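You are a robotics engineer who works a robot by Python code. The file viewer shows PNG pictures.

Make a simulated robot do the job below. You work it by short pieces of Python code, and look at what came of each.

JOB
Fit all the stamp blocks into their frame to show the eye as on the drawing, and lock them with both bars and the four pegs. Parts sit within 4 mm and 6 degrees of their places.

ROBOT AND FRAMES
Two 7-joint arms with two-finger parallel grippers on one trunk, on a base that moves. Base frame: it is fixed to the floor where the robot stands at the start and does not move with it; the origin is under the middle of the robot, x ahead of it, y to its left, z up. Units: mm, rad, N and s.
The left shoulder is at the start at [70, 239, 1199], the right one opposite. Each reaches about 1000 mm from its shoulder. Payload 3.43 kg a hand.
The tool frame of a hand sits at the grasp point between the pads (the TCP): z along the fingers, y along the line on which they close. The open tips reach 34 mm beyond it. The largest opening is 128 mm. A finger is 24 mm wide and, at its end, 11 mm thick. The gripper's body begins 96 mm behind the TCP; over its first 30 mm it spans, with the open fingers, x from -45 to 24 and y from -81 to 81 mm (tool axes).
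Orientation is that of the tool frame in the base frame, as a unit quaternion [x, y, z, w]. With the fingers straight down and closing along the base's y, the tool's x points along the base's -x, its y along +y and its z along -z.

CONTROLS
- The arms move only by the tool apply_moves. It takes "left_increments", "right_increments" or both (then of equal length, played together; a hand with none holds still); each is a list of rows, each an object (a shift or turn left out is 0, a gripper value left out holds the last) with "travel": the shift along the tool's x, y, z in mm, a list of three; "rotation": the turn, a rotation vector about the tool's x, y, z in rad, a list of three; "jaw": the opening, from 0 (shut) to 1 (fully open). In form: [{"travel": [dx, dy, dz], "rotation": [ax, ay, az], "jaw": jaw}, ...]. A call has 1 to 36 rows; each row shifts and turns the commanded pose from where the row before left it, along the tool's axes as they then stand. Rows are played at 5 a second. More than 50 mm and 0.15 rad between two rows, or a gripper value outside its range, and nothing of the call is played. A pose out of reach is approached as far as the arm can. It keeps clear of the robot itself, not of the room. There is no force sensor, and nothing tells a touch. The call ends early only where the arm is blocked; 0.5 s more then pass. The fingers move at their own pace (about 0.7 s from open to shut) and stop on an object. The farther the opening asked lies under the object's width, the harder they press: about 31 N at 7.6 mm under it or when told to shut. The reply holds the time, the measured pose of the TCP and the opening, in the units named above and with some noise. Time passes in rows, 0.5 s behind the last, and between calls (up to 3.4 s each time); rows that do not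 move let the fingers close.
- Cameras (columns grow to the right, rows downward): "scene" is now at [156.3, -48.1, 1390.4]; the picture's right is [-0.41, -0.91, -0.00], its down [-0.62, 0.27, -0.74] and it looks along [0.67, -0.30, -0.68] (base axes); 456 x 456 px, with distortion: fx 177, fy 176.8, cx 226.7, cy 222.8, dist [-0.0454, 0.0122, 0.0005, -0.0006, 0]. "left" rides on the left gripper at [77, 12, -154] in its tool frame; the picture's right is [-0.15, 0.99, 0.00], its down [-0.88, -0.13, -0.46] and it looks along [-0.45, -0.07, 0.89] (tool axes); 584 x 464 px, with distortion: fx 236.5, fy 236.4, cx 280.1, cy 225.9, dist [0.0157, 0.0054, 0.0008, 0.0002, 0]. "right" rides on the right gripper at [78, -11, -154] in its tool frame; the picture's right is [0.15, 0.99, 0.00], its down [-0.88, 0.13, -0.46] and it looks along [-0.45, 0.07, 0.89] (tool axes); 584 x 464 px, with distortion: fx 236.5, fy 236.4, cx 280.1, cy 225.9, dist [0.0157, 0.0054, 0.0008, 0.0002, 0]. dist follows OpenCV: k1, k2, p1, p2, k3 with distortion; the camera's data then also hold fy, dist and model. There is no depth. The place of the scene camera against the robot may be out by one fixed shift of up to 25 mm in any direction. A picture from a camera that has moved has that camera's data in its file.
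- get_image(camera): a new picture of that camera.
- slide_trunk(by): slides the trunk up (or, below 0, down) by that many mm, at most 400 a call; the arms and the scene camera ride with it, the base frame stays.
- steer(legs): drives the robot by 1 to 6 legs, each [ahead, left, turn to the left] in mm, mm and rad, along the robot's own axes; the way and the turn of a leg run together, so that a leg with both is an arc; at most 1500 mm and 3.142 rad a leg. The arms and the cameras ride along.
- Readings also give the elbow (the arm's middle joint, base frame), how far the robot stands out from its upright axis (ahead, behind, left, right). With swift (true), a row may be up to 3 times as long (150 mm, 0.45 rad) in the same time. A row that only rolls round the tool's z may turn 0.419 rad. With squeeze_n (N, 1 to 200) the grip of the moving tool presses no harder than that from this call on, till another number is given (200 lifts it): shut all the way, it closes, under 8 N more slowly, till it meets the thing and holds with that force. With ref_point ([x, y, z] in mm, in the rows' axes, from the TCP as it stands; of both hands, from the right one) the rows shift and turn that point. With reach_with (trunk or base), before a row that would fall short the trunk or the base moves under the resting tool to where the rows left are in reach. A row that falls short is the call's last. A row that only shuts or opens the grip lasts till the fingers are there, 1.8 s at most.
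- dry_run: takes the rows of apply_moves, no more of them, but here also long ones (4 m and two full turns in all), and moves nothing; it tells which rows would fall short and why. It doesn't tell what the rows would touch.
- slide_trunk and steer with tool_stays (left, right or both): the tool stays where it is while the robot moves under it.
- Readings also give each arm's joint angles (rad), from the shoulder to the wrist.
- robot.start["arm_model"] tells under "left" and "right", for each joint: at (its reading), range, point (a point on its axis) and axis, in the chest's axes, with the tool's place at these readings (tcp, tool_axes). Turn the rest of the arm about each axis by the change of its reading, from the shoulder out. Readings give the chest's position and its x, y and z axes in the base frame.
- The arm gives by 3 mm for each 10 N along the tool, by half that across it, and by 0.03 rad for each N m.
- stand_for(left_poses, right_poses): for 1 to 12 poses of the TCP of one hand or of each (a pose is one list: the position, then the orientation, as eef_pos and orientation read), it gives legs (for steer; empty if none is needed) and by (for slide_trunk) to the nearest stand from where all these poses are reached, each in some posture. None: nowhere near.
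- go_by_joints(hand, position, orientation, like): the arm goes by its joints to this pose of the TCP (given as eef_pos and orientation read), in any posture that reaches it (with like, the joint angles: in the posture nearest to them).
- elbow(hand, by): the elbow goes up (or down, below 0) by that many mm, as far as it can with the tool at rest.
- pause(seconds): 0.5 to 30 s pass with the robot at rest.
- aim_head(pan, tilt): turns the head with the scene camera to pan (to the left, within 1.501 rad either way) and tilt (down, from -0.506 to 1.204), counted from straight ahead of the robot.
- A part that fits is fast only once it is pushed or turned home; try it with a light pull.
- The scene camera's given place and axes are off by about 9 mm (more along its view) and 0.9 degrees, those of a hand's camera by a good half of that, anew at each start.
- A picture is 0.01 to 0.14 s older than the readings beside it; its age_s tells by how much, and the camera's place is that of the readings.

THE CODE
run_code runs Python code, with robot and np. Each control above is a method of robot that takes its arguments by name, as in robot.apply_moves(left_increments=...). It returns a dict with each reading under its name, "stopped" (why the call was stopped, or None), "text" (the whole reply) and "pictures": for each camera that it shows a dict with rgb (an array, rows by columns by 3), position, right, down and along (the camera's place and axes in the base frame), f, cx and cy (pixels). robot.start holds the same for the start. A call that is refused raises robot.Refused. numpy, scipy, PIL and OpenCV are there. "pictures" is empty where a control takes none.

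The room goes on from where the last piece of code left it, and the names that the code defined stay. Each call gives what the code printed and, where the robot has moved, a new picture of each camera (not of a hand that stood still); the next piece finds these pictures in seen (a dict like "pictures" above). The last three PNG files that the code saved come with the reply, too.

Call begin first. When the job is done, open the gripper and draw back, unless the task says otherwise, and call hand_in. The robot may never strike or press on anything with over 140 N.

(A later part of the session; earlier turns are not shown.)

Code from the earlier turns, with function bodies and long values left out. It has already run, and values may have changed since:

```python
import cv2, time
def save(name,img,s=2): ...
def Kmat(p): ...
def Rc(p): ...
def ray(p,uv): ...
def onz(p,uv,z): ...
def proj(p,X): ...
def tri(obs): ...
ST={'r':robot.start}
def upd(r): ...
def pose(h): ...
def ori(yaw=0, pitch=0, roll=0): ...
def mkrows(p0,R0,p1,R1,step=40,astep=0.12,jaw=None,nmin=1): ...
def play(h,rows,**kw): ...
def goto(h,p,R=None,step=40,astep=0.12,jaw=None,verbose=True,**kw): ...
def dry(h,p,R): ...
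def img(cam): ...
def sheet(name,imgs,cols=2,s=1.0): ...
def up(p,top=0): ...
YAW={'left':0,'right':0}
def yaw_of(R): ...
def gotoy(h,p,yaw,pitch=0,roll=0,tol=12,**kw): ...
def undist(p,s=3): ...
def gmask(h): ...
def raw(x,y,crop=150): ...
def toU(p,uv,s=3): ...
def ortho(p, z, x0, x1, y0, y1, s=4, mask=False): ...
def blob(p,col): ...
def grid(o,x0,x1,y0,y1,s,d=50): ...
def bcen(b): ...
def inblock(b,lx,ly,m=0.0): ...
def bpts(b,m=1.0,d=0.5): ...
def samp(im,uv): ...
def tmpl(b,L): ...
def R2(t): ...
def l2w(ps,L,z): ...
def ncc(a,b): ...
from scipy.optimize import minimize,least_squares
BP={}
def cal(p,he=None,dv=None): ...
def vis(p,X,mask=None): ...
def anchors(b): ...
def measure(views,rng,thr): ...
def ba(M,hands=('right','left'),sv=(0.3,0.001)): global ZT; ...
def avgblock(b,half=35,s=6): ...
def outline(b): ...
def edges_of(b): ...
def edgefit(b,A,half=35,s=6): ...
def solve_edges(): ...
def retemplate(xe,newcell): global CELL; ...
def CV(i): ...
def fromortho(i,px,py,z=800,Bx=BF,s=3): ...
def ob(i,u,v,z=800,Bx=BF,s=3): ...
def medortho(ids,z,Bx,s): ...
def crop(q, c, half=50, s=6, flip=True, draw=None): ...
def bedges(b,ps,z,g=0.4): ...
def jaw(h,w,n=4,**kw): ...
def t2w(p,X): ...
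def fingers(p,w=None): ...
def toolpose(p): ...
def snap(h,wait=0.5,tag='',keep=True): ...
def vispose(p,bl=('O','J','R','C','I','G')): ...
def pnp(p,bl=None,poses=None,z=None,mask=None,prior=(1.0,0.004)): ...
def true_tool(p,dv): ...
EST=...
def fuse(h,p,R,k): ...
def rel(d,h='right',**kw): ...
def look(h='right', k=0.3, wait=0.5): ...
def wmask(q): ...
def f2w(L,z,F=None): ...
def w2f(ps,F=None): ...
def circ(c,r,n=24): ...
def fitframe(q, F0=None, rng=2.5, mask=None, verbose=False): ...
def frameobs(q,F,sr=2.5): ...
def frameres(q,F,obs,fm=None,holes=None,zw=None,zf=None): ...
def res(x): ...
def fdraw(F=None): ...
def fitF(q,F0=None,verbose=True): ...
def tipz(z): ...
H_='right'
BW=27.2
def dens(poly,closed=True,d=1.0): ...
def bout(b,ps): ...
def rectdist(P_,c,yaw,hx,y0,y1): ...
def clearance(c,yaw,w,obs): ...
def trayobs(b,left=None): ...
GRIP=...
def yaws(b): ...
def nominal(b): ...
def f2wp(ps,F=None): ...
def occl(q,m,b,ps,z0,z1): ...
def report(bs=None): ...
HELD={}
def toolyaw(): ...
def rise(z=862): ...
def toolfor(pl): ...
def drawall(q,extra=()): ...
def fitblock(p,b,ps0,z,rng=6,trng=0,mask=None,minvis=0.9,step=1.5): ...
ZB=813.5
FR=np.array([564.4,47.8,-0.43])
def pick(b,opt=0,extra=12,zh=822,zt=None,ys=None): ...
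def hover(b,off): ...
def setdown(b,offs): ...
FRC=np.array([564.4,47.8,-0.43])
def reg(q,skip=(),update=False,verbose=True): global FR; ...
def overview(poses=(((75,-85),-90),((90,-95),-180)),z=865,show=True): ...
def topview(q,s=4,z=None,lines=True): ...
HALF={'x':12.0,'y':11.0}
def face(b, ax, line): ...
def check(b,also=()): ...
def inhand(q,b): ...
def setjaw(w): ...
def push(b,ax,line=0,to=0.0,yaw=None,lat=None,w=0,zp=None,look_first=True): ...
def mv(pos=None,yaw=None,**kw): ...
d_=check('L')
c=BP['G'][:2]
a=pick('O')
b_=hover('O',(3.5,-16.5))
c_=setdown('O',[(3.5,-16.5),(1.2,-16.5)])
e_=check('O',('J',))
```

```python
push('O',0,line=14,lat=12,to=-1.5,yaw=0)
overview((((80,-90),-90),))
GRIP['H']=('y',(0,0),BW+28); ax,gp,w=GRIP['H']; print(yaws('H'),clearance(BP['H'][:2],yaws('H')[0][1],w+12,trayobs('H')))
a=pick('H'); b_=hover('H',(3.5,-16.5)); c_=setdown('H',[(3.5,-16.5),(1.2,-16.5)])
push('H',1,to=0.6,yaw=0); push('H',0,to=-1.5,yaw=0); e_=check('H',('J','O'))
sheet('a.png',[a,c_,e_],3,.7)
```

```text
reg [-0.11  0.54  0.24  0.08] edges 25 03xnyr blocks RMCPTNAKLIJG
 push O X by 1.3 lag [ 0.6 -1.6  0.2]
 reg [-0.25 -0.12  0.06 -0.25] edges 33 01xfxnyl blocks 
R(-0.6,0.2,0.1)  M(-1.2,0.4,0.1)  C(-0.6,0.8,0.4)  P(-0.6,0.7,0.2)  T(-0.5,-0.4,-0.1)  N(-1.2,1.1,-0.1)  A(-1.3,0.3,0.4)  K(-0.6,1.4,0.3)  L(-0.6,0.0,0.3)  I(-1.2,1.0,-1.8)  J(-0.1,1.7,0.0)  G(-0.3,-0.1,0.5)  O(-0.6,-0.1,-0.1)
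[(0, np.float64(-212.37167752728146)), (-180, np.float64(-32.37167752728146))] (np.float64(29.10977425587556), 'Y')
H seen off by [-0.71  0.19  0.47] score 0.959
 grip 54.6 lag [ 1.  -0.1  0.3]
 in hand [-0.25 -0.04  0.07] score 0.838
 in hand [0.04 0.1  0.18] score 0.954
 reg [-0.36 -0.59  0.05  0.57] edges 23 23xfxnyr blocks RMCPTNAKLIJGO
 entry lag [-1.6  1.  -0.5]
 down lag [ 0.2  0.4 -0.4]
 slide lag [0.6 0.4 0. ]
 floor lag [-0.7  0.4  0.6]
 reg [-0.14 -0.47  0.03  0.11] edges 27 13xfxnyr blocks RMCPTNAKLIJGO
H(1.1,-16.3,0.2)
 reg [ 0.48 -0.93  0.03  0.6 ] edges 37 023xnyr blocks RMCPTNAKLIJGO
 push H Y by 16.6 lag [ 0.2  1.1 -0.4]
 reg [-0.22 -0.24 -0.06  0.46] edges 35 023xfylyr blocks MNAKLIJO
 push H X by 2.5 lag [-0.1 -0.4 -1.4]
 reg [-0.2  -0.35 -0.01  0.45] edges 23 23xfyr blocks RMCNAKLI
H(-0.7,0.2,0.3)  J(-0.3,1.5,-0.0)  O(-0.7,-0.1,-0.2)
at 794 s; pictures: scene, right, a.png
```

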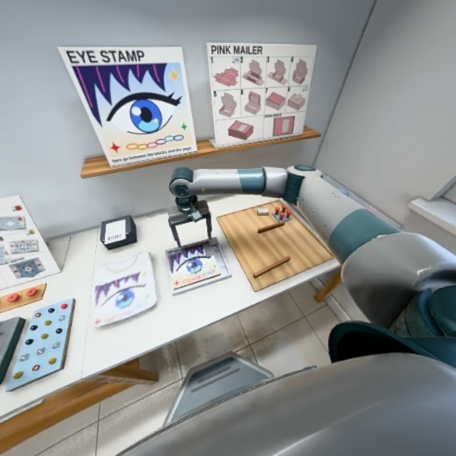

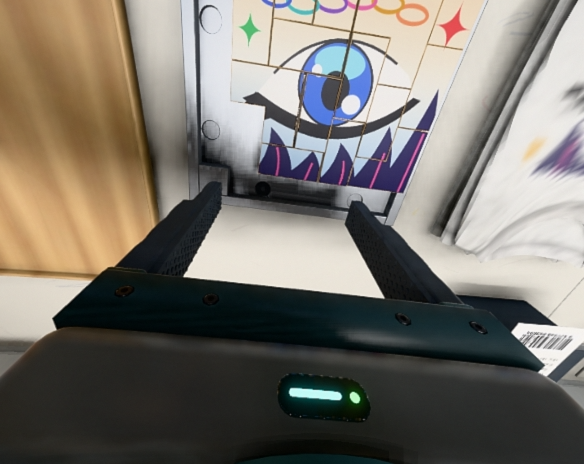

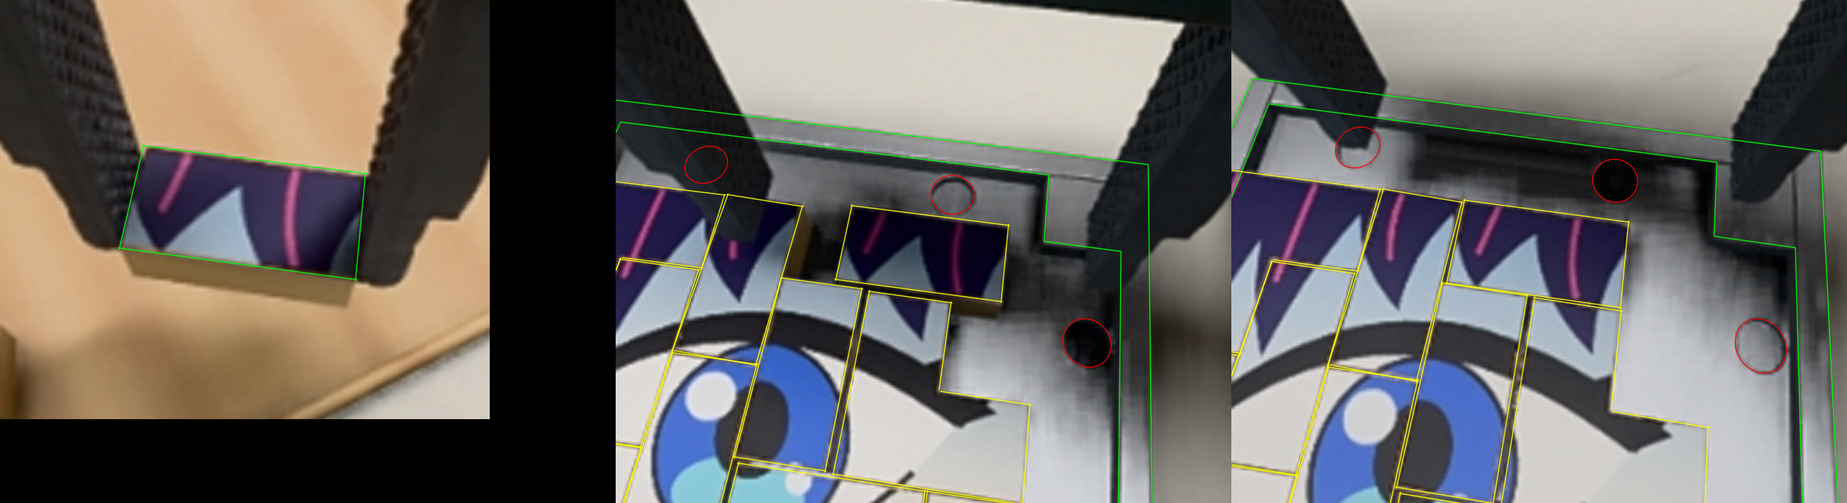

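```python
a=pick('Y'); b_=hover('Y',(0.4,-16.5))
q=look(); inhand(q,'Y'); reg(q); c,y=toolfor(nominal('Y')+[0.4,-16.5,0]); print(c-EST['right'][0][:2],y-toolyaw())
sheet('a.png',[a,b_],2,1)
```

```text
Y seen off by [-0.03  0.34  0.18] score 0.957
 grip 26.6 lag [-0.2 -0.  -0.7]
 in hand [0.25 0.01 0.3 ] score 0.831
 in hand [-0.03  0.2   0.18] score 0.863
 reg [ 0.42 -1.33 -0.02  0.47] edges 26 03xnyr blocks RMCPTNAKLIJGO
 in hand [0.05 0.07 0.17] score 0.860
 reg [ 0.24 -0.73 -0.09  0.35] edges 27 03xnyr blocks RMCPTNAKLIJGO
[-0.379  0.534] -0.16191108475192095
at 822 s; pictures: scene, right, a.png
```

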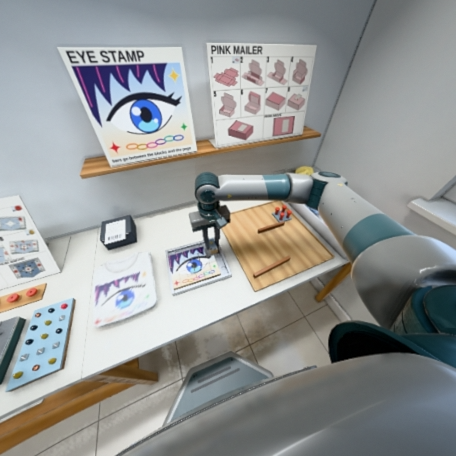

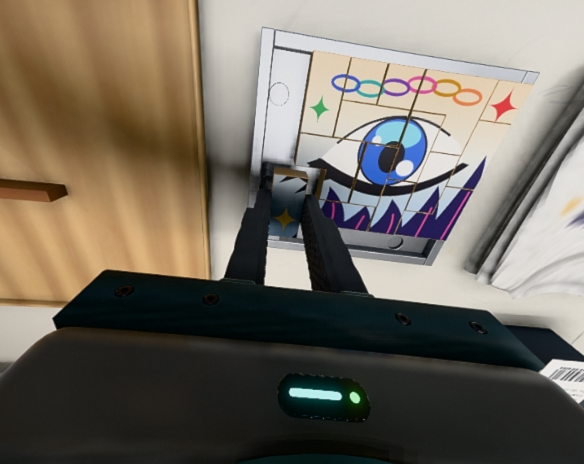

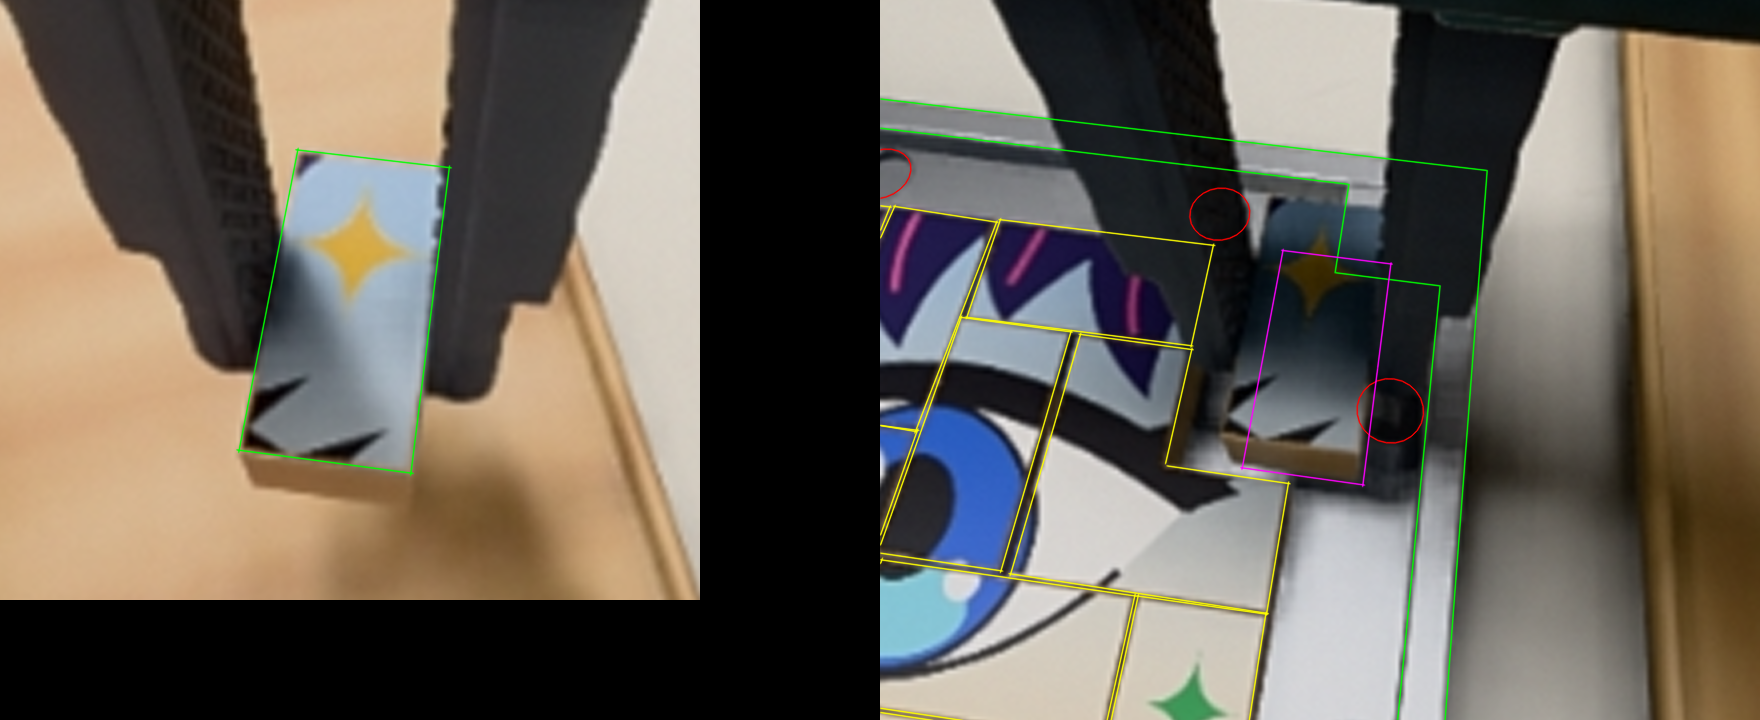

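```python
c_=setdown('Y',[(0.4,-16.5)])
push('Y',1,to=0.6,yaw=0); push('Y',0,to=-1.3,yaw=0)
t=overview((((80,-95),-90),((70,-90),-180)))
sheet('a.png',[c_,t],2,1)
```

```text
entry lag [-0.7  1.7 -0.2]
 down lag [-0.5 -0.3 -0.8]
 floor lag [-1.3 -0.   0.3]
 reg [ 0.41 -0.47  0.11  0.79] edges 35 13xfxnyr blocks RMCPTNAKLJGO
Y(-0.4,-16.7,0.1)
 reg [ 0.33  1.13  0.07 -0.39] edges 20 03xn blocks RMCPTNAKLIJGOH
 push Y Y by 17.3 lag [-0.9 -0.7 -0.8]
 reg [-0.04  0.14 -0.04  0.83] edges 34 023xfyr blocks RMCNAKLIJOH
 push Y X by 1.0 lag [-1.   0.6 -0.9]
 reg [-0.6  -0.13 -0.04 -0.08] edges 31 01xfxnyl blocks 
 reg [-0.6   0.62  0.02  0.26] edges 37 012xfylyr blocks 
R(-0.5,0.1,-0.0)  M(-1.2,0.5,0.1)  C(-0.5,0.7,0.4)  P(-0.4,0.6,0.2)  T(-0.3,-0.4,0.1)  N(-1.2,1.0,0.0)  A(-1.6,0.2,0.4)  K(-0.5,1.3,0.4)  L(-0.5,-0.0,0.2)  I(-1.3,1.0,-1.0)  J(-0.3,1.5,-0.1)  G(-0.1,-0.0,0.2)  O(-0.8,0.7,0.1)  H(-0.7,1.5,0.6)  Y(-1.4,1.8,0.6)
at 857 s; pictures: scene, right, a.png
```

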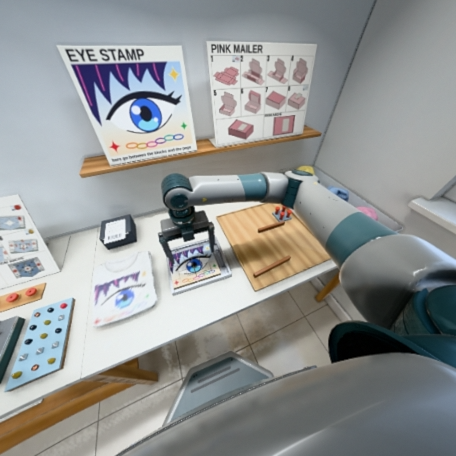

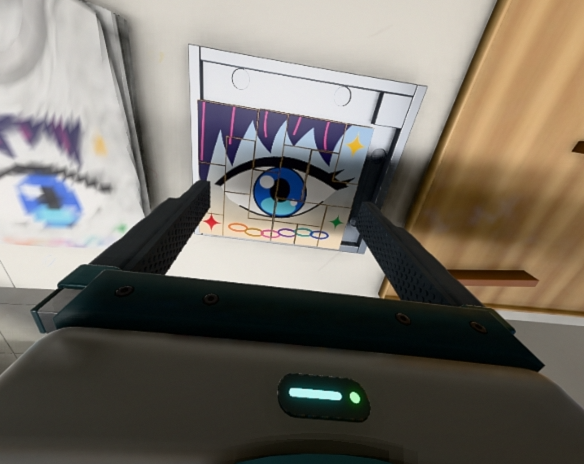

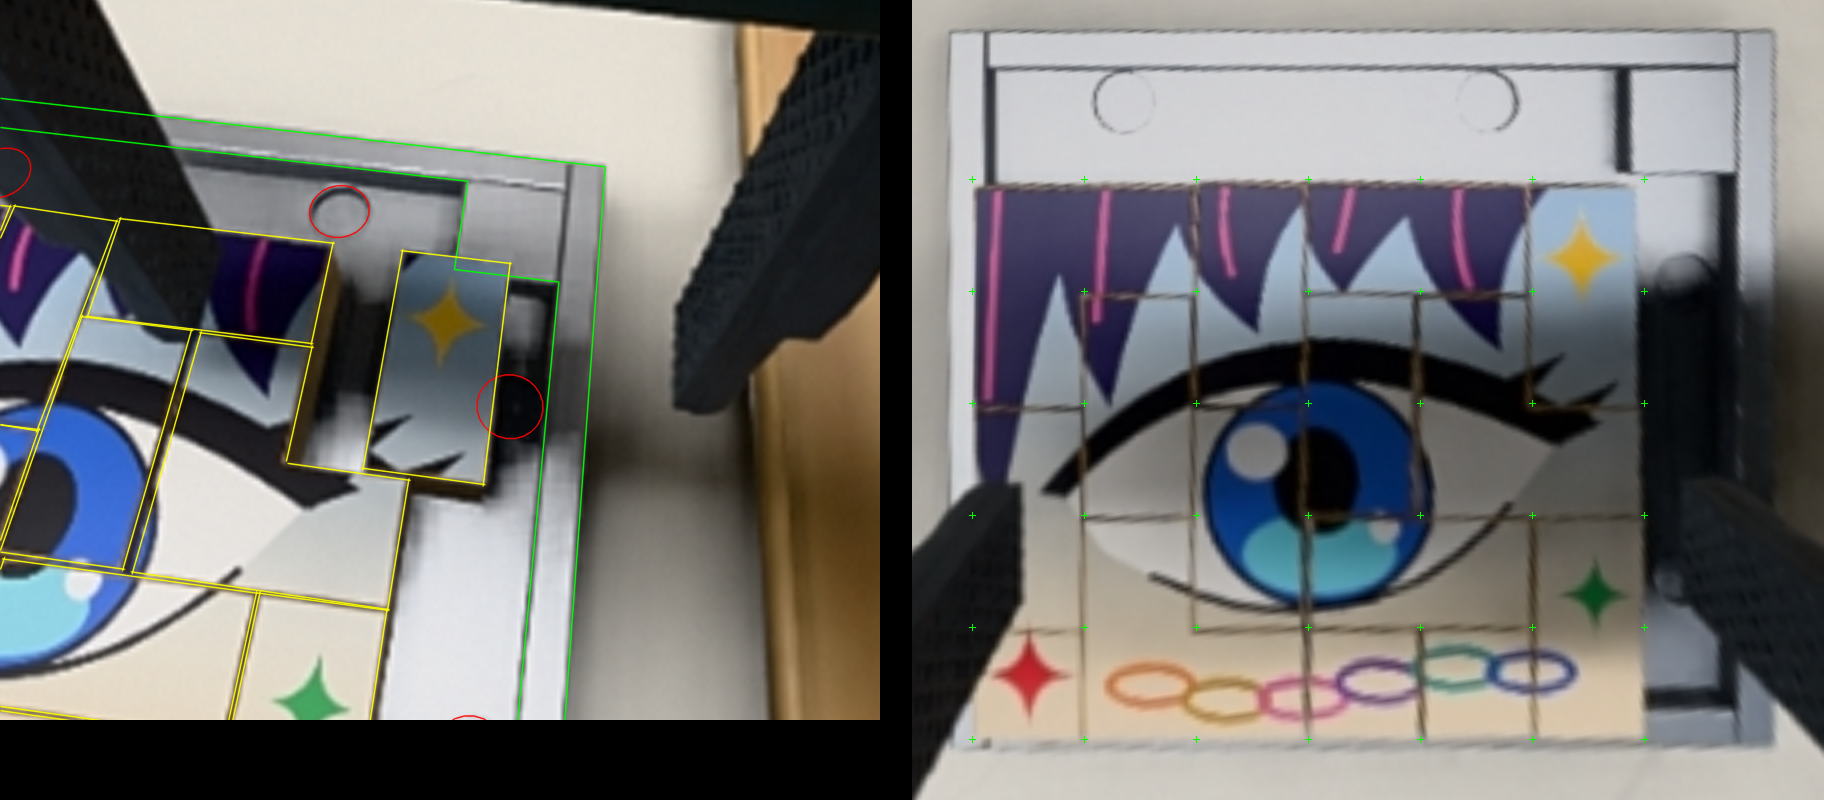

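```python
BV=[]
for pos,y,pit in [((560,-320,850),0,0),((540,-320,850),-180,0),((700,-415,855),-180,0),((730,-400,855),0,0),((700,-400,850),-10,30)]:
    rise(860); mv([pos[0],pos[1],tipz(pos[2])],y,pitch=pit,w=128); BV.append(look())
mv([700,-400,tipz(865)],-10)
BAR={'L':np.array([532.3,-317.5,7.5]),'S':np.array([712.2,-416,1.7])}; BL={'L':166.,'S':138.}
def bardraw(k,ps,zt,h=20,w=10):
    P_=np.array([[1,1],[1,-1],[-1,-1],[-1,1],[1,1]])*[w/2,BL[k]/2]
    return [l2w(ps,P_,zt),(l2w(ps,P_,zt-h),(255,0,0))]
ims=[crop(q,np.r_[BAR[k][:2],800],(120,28),7,draw=bardraw(k,BAR[k],807)) for q,k in zip(BV,'LLSSS')]
sheet('a.png',ims,1,.9)
```

```text
at 883 s; pictures: scene, right, a.png
```

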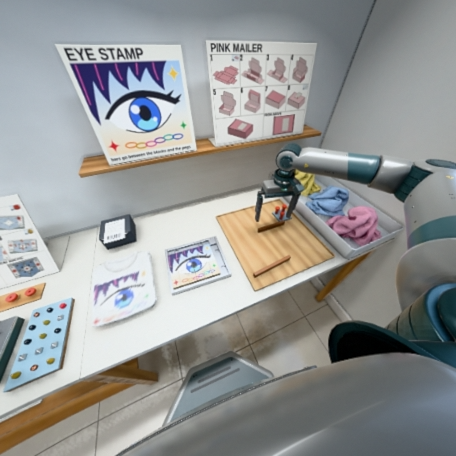

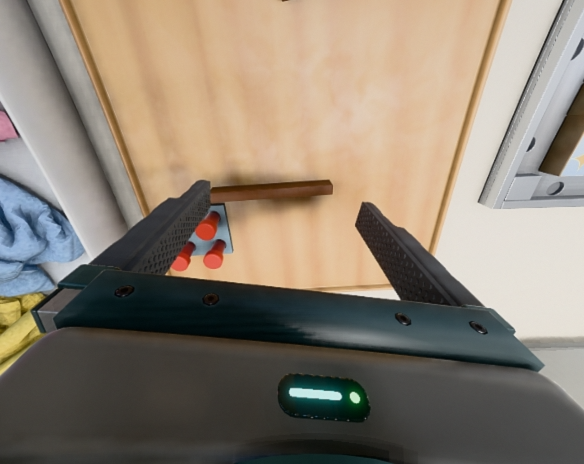

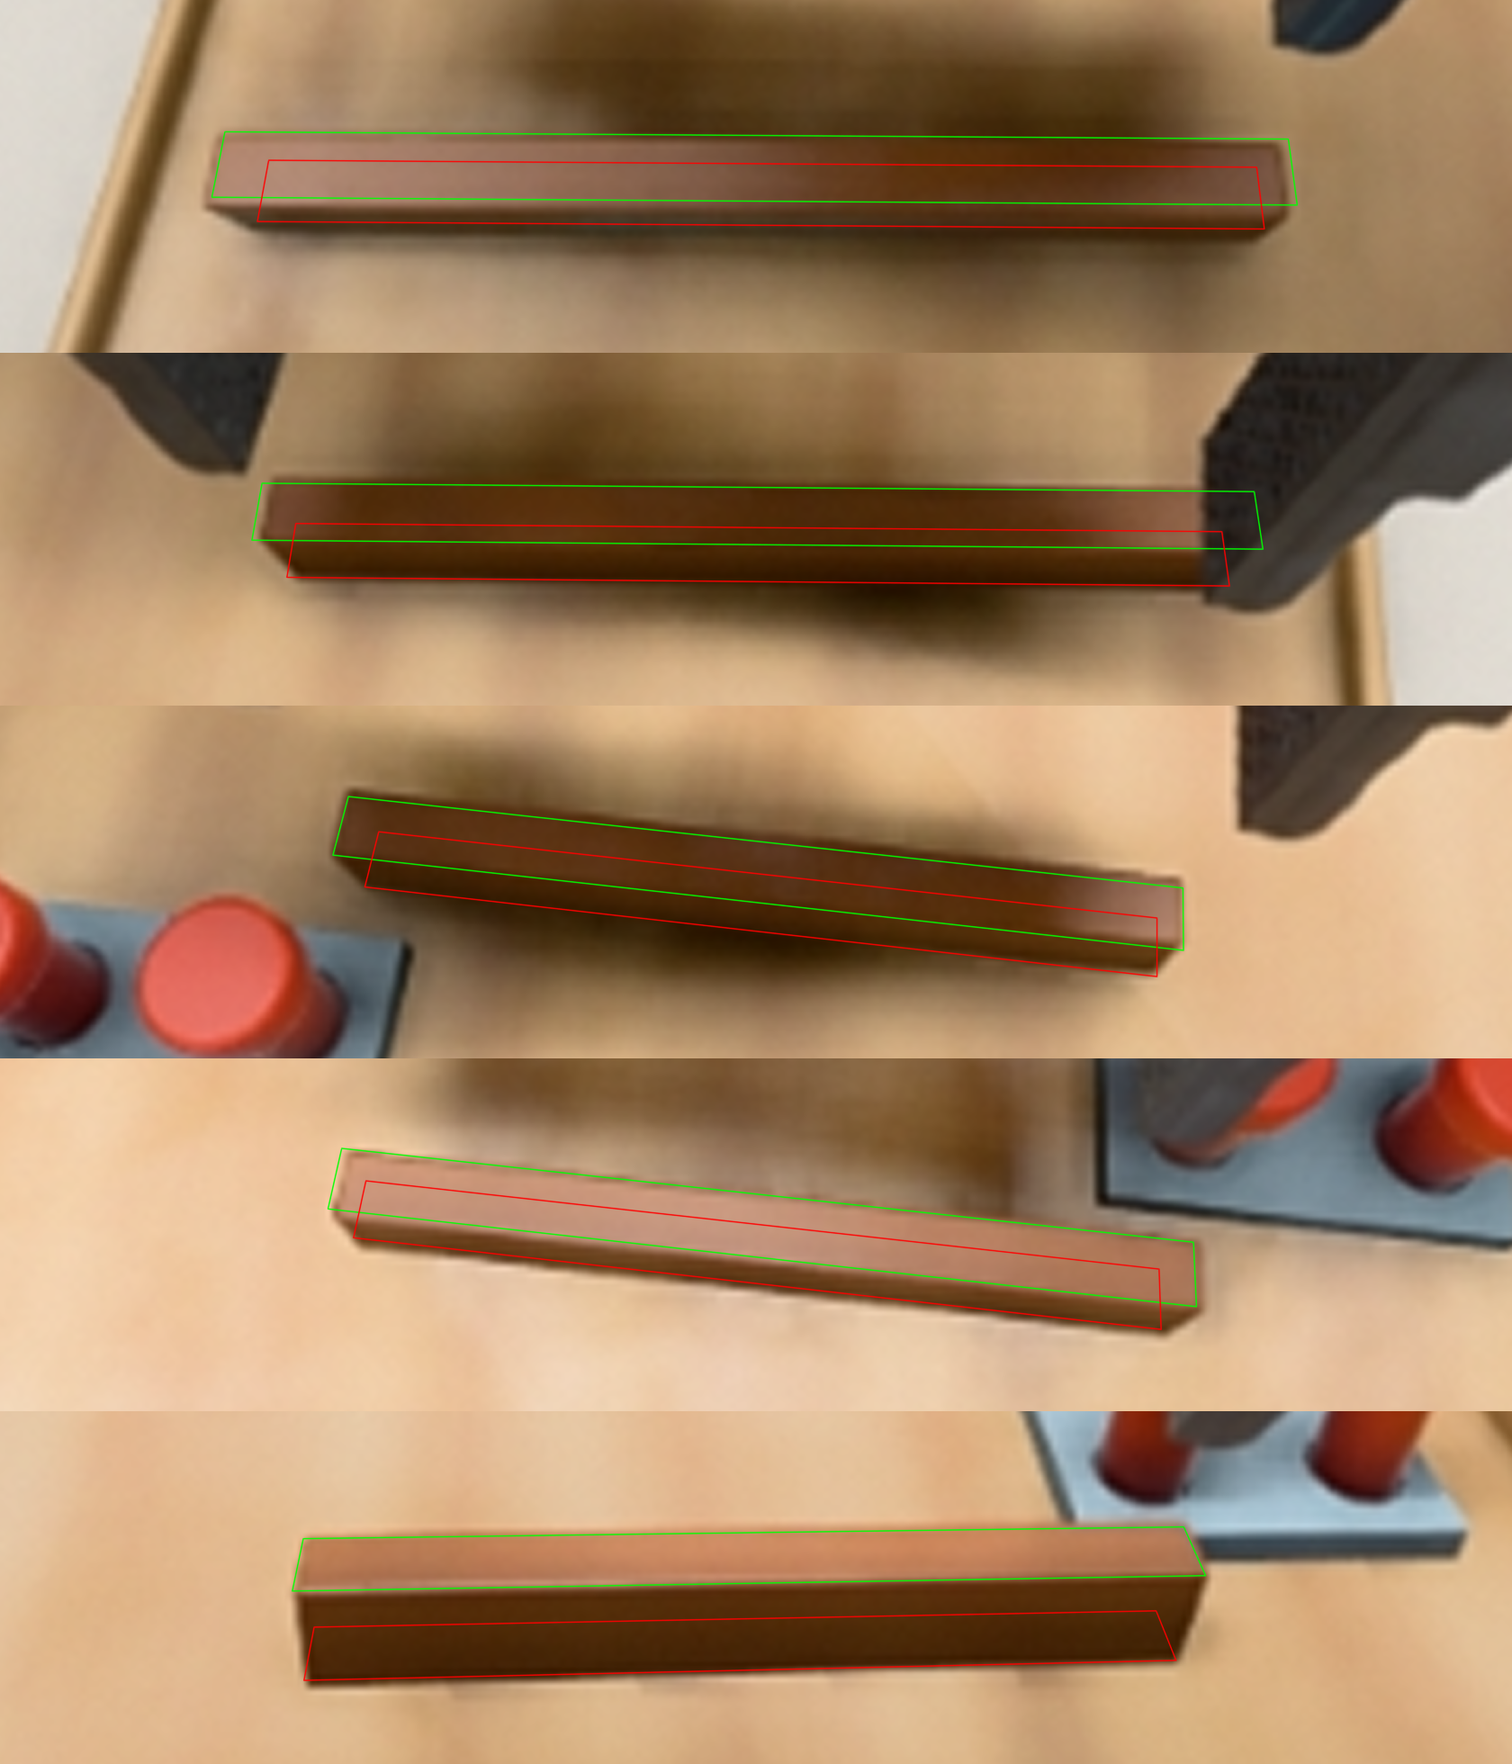

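```python
def boxscore(q,ps,zt,h,L,w=10,mask=None,pre=None):
    im=pre; cam=(q['position'][:2]-ps[:2])@R2(ps[2]); tot=0;n=0
    E=[]
    for ax,sg in ((0,1),(0,-1),(1,1),(1,-1)):
        hf=(w/2,L/2); k=40 if ax==0 else 8
        P_=np.zeros((k,2)); P_[:,ax]=sg*hf[ax]; P_[:,1-ax]=np.linspace(-.85,.85,k)*hf[1-ax]; N=np.zeros(2);N[ax]=sg
        wt=1/k*(1 if ax==0 else .7)
        facing=sg*cam[ax]-hf[ax]
        E.append((P_,N,zt,wt*(1 if facing<8 else .5)))
        if facing>8: E.append((P_,N,zt-h,wt*.6))
    for P_,N,z,wt in E:
        A=l2w(ps,P_+N*.6,z);B=l2w(ps,P_-N*.6,z); ok=vis(q,A,mask)&vis(q,B,mask)
        if ok.any(): tot+=wt*np.minimum(np.linalg.norm(samp(im,proj(q,A[ok]))-samp(im,proj(q,B[ok])),axis=1),1.2).sum()
    return tot
def logim(q): return cv2.GaussianBlur(np.log(q['rgb'].astype(np.float32)+15),(0,0),0.4)
def nm(f,x0,st,n=2):
    for i in range(n):
        r=minimize(f,x0,method='Nelder-Mead',options={'initial_simplex':np.r_[[x0],x0+np.diag(st)],'xatol':.01,'maxfev':1500}); x0=r.x
    return r
def fitbar(q,k,ps0,zt,rng=(2,2,1),mask=None):
    im=logim(q); ps0=np.array(ps0,float); mask=q['mask'] if mask is None else mask
    full=lambda x:np.r_[ps0[:2]+R2(ps0[2])@x[:2],ps0[2]+x[2]]
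    f=lambda x:-boxscore(q,full(np.array(x)),zt,BH,BL[k],mask=mask,pre=im)
    g=lambda r,d:np.arange(-r,r+1e-6,d)
    a=min([(dx,0,dt) for dx in g(rng[0],.5) for dt in g(rng[2],.33)],key=f); a=min([(a[0],dy,a[2]) for dy in g(rng[1],.4)],key=f)
    r=nm(f,np.array(a),[.4,.4,.2],1); return full(r.x),-r.fun
BH=21
for k,qs in (('L',BV[:2]),('S',BV[2:])):
    ims=[logim(q) for q in qs]; ps=[fitbar(q,k,BAR[k],807.5)[0] for q in qs]; print(k,np.array(ps))
    f=lambda x:-sum(boxscore(q,np.r_[p_[:2]+x[3+2*i:5+2*i],p_[2]],x[0],x[1],x[2],mask=q['mask'],pre=im) for i,(q,p_,im) in enumerate(zip(qs,ps,ims)))
    r=nm(f,np.r_[807.5,21,BL[k],np.zeros(2*len(qs))],np.r_[1,1,1,np.full(2*len(qs),.4)],3); print(r.x)
    print([ (z,np.ptp([fitbar(q,k,BAR[k],z)[0] for q in qs],axis=0).round(2)) for z in (806,807,808,809)])
```

```text
L [[ 530.674 -316.471    7.707]
 [ 532.052 -316.069    7.768]]
[807.507  23.389 165.847   0.029   0.048  -0.089  -0.105]
[(806, array([0.37, 0.17, 0.32])), (807, array([1.09, 0.1 , 0.  ])), (808, array([1.53, 0.52, 0.2 ])), (809, array([2.38, 0.64, 0.26]))]
S [[ 711.176 -416.196    1.873]
 [ 711.178 -417.004    2.004]
 [ 711.674 -416.398    2.072]]
[807.485  20.734 138.202   0.028  -0.07    0.05   -0.025  -0.199   0.001]
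[(806, array([2.15, 0.83, 0.5 ])), (807, array([1.01, 0.83, 0.39])), (808, array([0.17, 0.77, 0.25])), (809, array([1.18, 1.09, 0.13]))]
at 883 s; pictures: none, as the robot has not moved
```

```python
BH=20; ZBT=807.0; ZBF=811.7; BAR['L']=np.array([531.4,-316.3,7.73]); BAR['S']=np.array([711.3,-416.5,2.0])
BNOM={'L':np.array([145.6,-84.5,0.]),'S':np.array([70.6,-173.6,90.])}; BPL={}
def barout(k,ps): return dens(l2w(ps,np.array([[1,1],[1,-1],[-1,-1],[-1,1]])*[5,BL[k]/2],0)[:,:2])
def occbar(q,m,k,ps,zt):
    P_=np.array([[1,1],[1,-1],[-1,-1],[-1,1]])*[5.5,BL[k]/2+.5]; uv=proj(q,np.r_[l2w(ps,P_,zt),l2w(ps,P_,zt-BH)])
    cv2.fillConvexPoly(m,cv2.convexHull(np.round(uv).astype(np.int32)),0)
def barinhand(q,k):
    z=q['tp'][2]-34+HELD['dz']; y=toolyaw(); tip=t2w(q,[0,0,34-HELD['dz']])[:2]
    ps0=np.r_[tip+R2(y)@HELD['rel'][:2],y+HELD['rel'][2]]
    ps,s=fitbar(q,k,ps0,z,(1,2.8,.34)); rl=np.r_[(ps[:2]-tip)@R2(y),ps[2]-y]; d=rl-HELD['rel']; print(' bar in hand',d.round(2),round(s,2))
    HELD['rel']=HELD['rel']+d*[.8,.5,.5]
    im=crop(q,np.r_[ps[:2],z],(40,135),4,draw=bardraw(k,ps,z)); occbar(q,q['mask'],k,ps,z)
    return im
def pickbar(k):
    y=BAR[k][2]-90; c=BAR[k][:2]; rise(855); mv([*c,tipz(855)],y,w=60); mv([*c,tipz(825)],y,step=15)
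    q=look(); ps,s=fitbar(q,k,BAR[k],ZBT,(2,1.6,.67)); print(ps-BAR[k],s); ps=(ps+BAR[k])/2; c=ps[:2]; y=ps[2]-90
    mv([*c,tipz(825)],y,w=24,k=0); e=mv([*c,tipz(799)],step=6,k=0); assert e[2]<2.8
    wd=jaw(H_,0,1,squeeze_n=20); print(' grip',wd,e); assert abs(wd-10)<2
    HELD.clear(); HELD.update(b=k,dz=8.,rel=np.array([0,0,90.]),rl=-90 if k=='L' else 0,w=10)
    mv([*c,tipz(811)],step=4,k=0); rise(); return barinhand(look(),k)
def barhover(k,pl):
    c,y=toolfor(pl); mv([*c,tipz(862)],y,step=30,astep=.1); mv([*c,tipz(832)],y,step=10)
    q=look(); a=barinhand(q,k)
    for j in BPL: occbar(q,q['mask'],j,f2wp(BPL[j]),ZBF)
    reg(q); c,y=toolfor(pl); mv([*c,tipz(832)],y,k=0)
    return a,crop(q,f2w(pl[:2],ZB)[0],(110,135),4,draw=fdraw()+[(e,(255,0,255)) for e in bardraw(k,f2wp(pl),ZBF)[:1]])
FRC[0]-=0.3
a=pickbar('L'); plL=np.array([159.5,-84.7,0]); b_,c_=barhover('L',plL)
save('a.png',np.concatenate([a,b_,c_],1),1)
```

```text
[ 0.289 -0.893 -0.078] 1.2298767566680908
 grip 10.7 [ 0.156 -0.453  0.8  ]
 bar in hand [-0.68  0.38 -0.29] 0.8
 bar in hand [ 0.27 -0.13  0.25] 1.43
 reg [-0.06 -1.09 -0.1   0.11] edges 16 3xfyl blocks RMCPTNAKLIJGO
at 901 s; pictures: scene, right, a.png
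```

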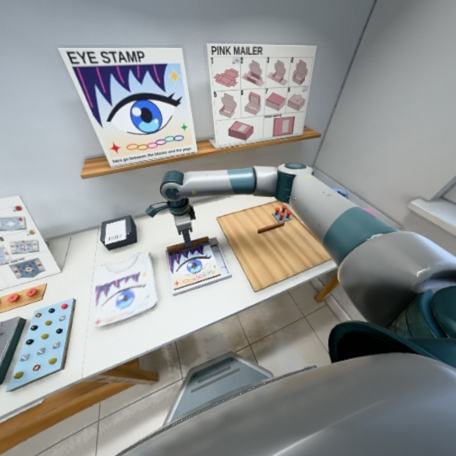

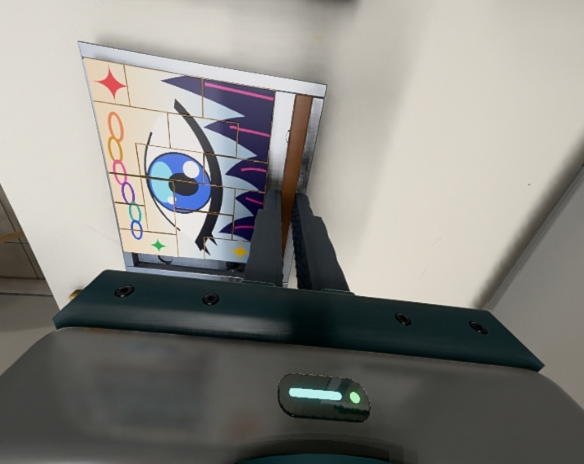

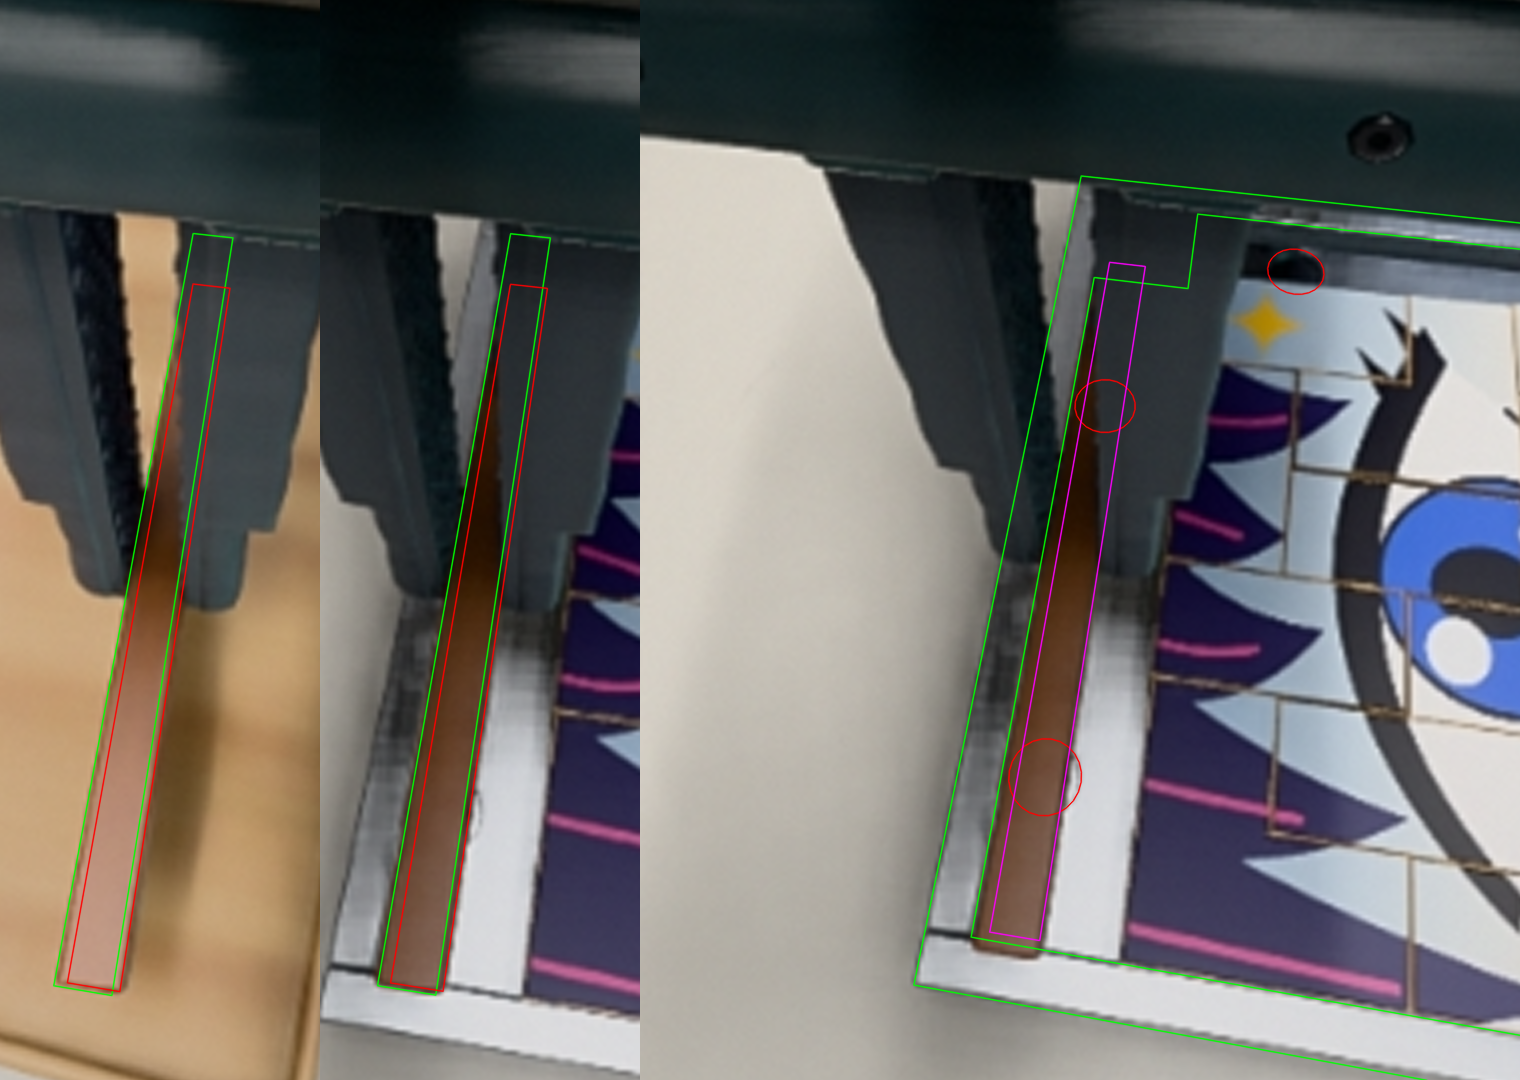

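```python
BWD=11.
def boxscore2(q,ps,zt,h,L,w=BWD,mask=None,pre=None,_f=boxscore): return _f(q,ps,zt,h,L,w,mask,pre)
boxscore=boxscore2
_bardraw=bardraw
def bardraw(k,ps,zt): return _bardraw(k,ps,zt,20,BWD)
def barset(k,pl):
    zt=ZBF-HELD['dz']; c,y=toolfor(pl)
    for z,st in ((zt+14,5),(zt+6,3),(zt+2,2)):
        e=mv([*c,tipz(z)],y,step=st,k=0); print(' z',z,e.round(1)); assert e[2]<2.6,'blocked'
    e=mv([*c,tipz(zt)],step=1,k=0); print(' floor',e.round(1),ST['r']['chest position'])
    jaw(H_,14.6,2); HELD.clear(); BPL[k]=np.array(pl,float)
    mv([*c,tipz(zt+13)],step=3,k=0); mv([*c,tipz(835)],step=12,k=0)
    return barcheck(k)
def barcheck(k,move=True):
    if move: mv([*f2w(BPL[k][:2],0)[0,:2],tipz(842)],YAW[H_],w=100)
    q=look(); m=q['mask'].copy()
    for j in BPL: occbar(q,q['mask'],j,f2wp(BPL[j]),ZBF)
    reg(q); ps,s=fitbar(q,k,f2wp(BPL[k]),ZBF,(3,2.4,1.5),mask=m); BPL[k]=w2f(ps); print('bar',k,BPL[k].round(2),'score %.2f'%s)
    return crop(q,np.r_[ps[:2],ZBF],(70,130),4,draw=fdraw()+bardraw(k,ps,ZBF)[:1])
a=barset('L',plL); save('a.png',a,1)
```

```text
z 817.7 [-0.1  0.7 -1.3]
 z 809.7 [-1.2  1.   0. ]
 z 805.7 [-1.2  1.  -0.4]
 floor [-1.5  1.2  1.1] [133.8, 2.2, 1204.2]
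 reg [ 0.31 -0.34 -0.03 -0.02] edges 24 xfyl blocks RMCPTNAKIHY
bar L [158.87 -82.55  -0.37] score 2.08
at 911 s; pictures: scene, right, a.png
```

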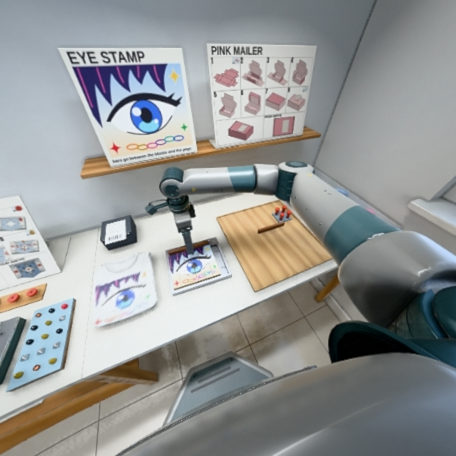

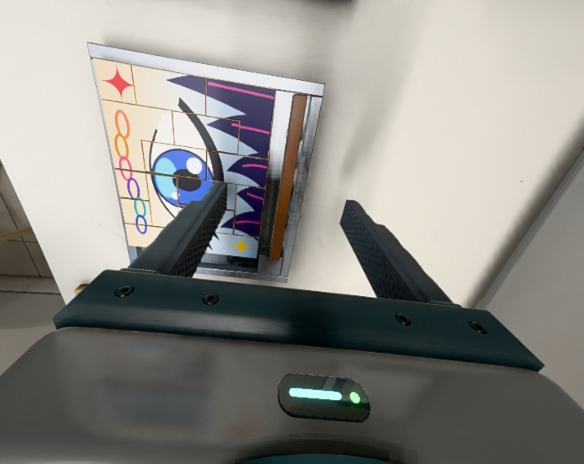

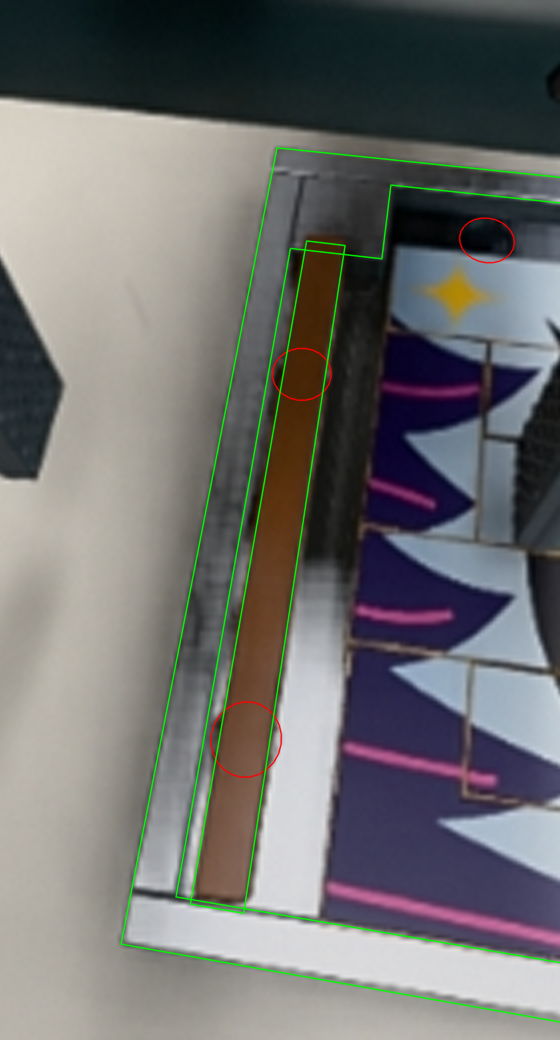

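```python
BPL['L'][1]=-84
def barpush(k,to,w=60,zp=802.8,dth=0):
    ax=0 if k=='L' else 1; sg=1 if k=='L' else -1; yaw=(0 if k=='L' else -90)
    a=BPL[k][:2].copy(); a[ax]+=sg*(5.5+12+3.5); e=a.copy(); e[ax]=to+sg*(5.5+12)
    rise(828); mv([*f2w(a,0)[0,:2],tipz(828)],yaw+FR[2]+dth,w=w)
    q=look()
    for j in BPL: occbar(q,q['mask'],j,f2wp(BPL[j]),ZBF)
    reg(q); mv([*f2w(a,0)[0,:2],tipz(828)],yaw+FR[2]+dth,k=0)
    d=mv([*f2w(a,0)[0,:2],tipz(808)],step=6,k=0); assert d[2]<2.6
    d=mv([*f2w(a,0)[0,:2],tipz(zp)],step=3,k=0); print(' down',d.round(1)); assert d[2]<2.6
    d=mv([*f2w(e,0)[0,:2],tipz(zp)],step=1.2,k=0); print(' pushed',d.round(1))
    q=look(k=0); pl=BPL[k].copy(); pl[ax]=to
    im=crop(q,f2w(pl[:2],ZBF)[0],(130,50),6,draw=bardraw(k,f2wp(pl),ZBF))
    e[ax]+=sg*3; mv([*f2w(e,0)[0,:2],tipz(zp)],step=1,k=0); mv([*f2w(e,0)[0,:2],tipz(830)],step=8,k=0)
    BPL[k]=pl; return im
a=barpush('L',155.4)
q=look(); 
for j in BPL: occbar(q,q['mask'],j,f2wp(BPL[j]),ZBF)
reg(q); b_=crop(q,f2w(BPL['L'][:2],ZBF)[0],(130,50),6,draw=bardraw('L',f2wp(BPL['L']),ZBF))
sheet('a.png',[a,b_],1,1)
```

```text
reg [ 0.11  0.19  0.01 -0.32] edges 15 2xfyr blocks MNAKIJOHY
 down [-0.9  0.5 -0.2]
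 pushed [0.1 0.4 0. ]
 reg [ 0.4  -0.06 -0.02  0.35] edges 14 2xfyr blocks MNAKIJOHY
at 922 s; pictures: scene, right, a.png
```

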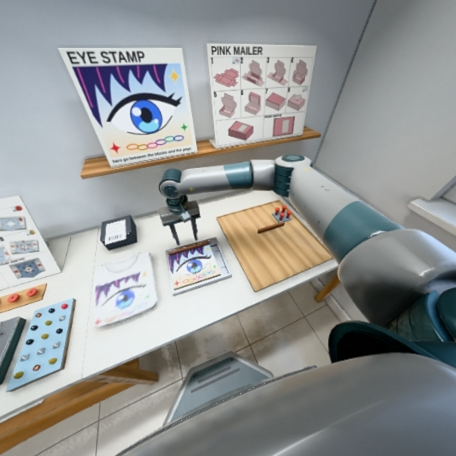

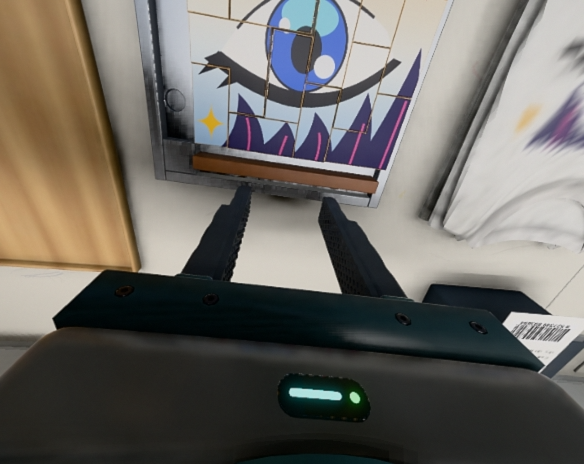

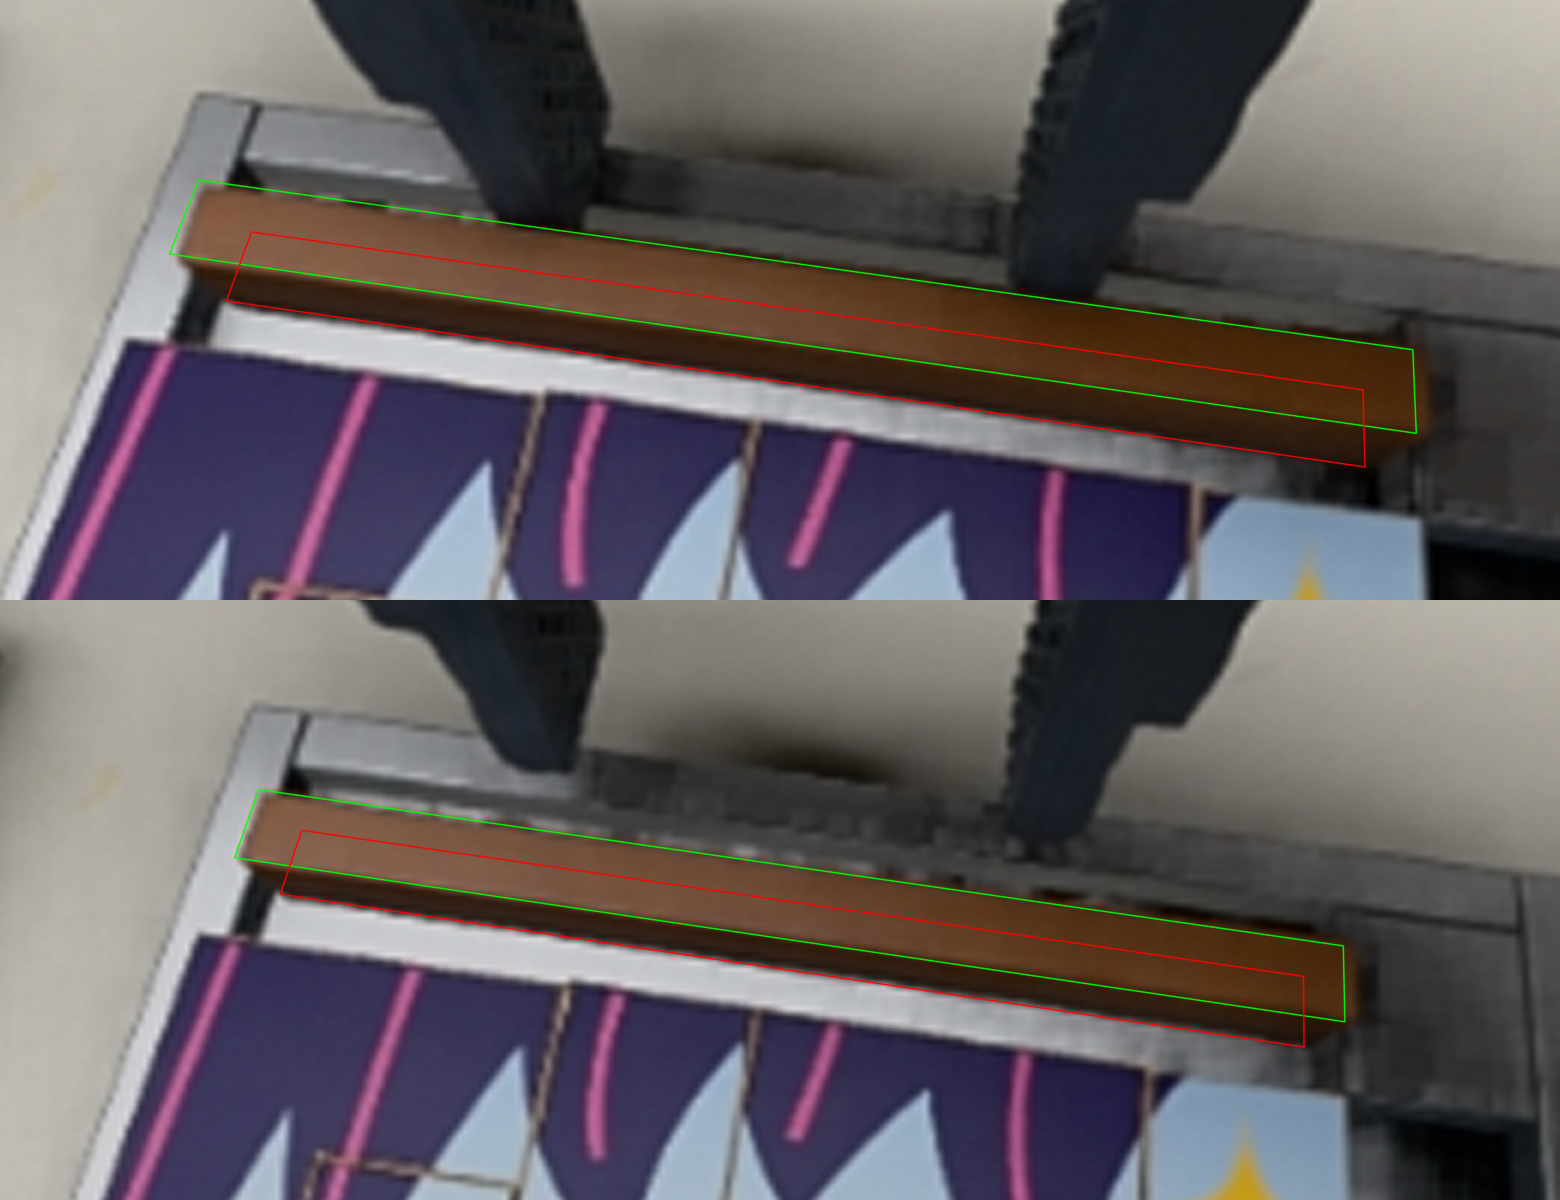

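```python
BPL['L'][1]=-85.3
a=barpush('L',145.5)
q=look(); m=q['mask'].copy()
for j in BPL: occbar(q,q['mask'],j,f2wp(BPL[j]),ZBF)
reg(q); ps,s=fitbar(q,'L',f2wp(BPL['L']),ZBF,(1.5,1.6,.67),mask=m); print(w2f(ps),s)
b_=crop(q,f2w(BPL['L'][:2],ZBF)[0],(130,50),6,draw=bardraw('L',f2wp(BPL['L']),ZBF)[:1]+fdraw()[2:])
sheet('a.png',[a,b_],1,1)
a=pickbar('S'); plS=np.array([70.6,-187.6,90]); b_,c_=barhover('S',plS)
save('b.png',np.concatenate([a,b_,c_],1),1)
```

```text
reg [ 0.39 -0.09 -0.01  0.28] edges 13 2xfylyr blocks MNAKIJOHY
 down [-2.6  0.5  0.5]
 pushed [-1.3 -0.3 -0.5]
 reg [ 0.65 -0.4   0.03 -0.35] edges 14 2xfylyr blocks MNAKLIJOHY
[144.564 -85.114  -0.041] 1.740779161453247
[ 0.243  0.14  -0.4  ] 1.7314718961715698
 grip 10.5 [ 1.378 -0.87   0.4  ]
 bar in hand [ 0.17 -0.26 -0.21] 1.34
 bar in hand [ 0.12 -0.07 -0.01] 1.46
 reg [-0.01 -0.65  0.    0.27] edges 17 3xnyr blocks RMCPTNAKLIJGO
at 952 s; pictures: scene, right, a.png, b.png
```

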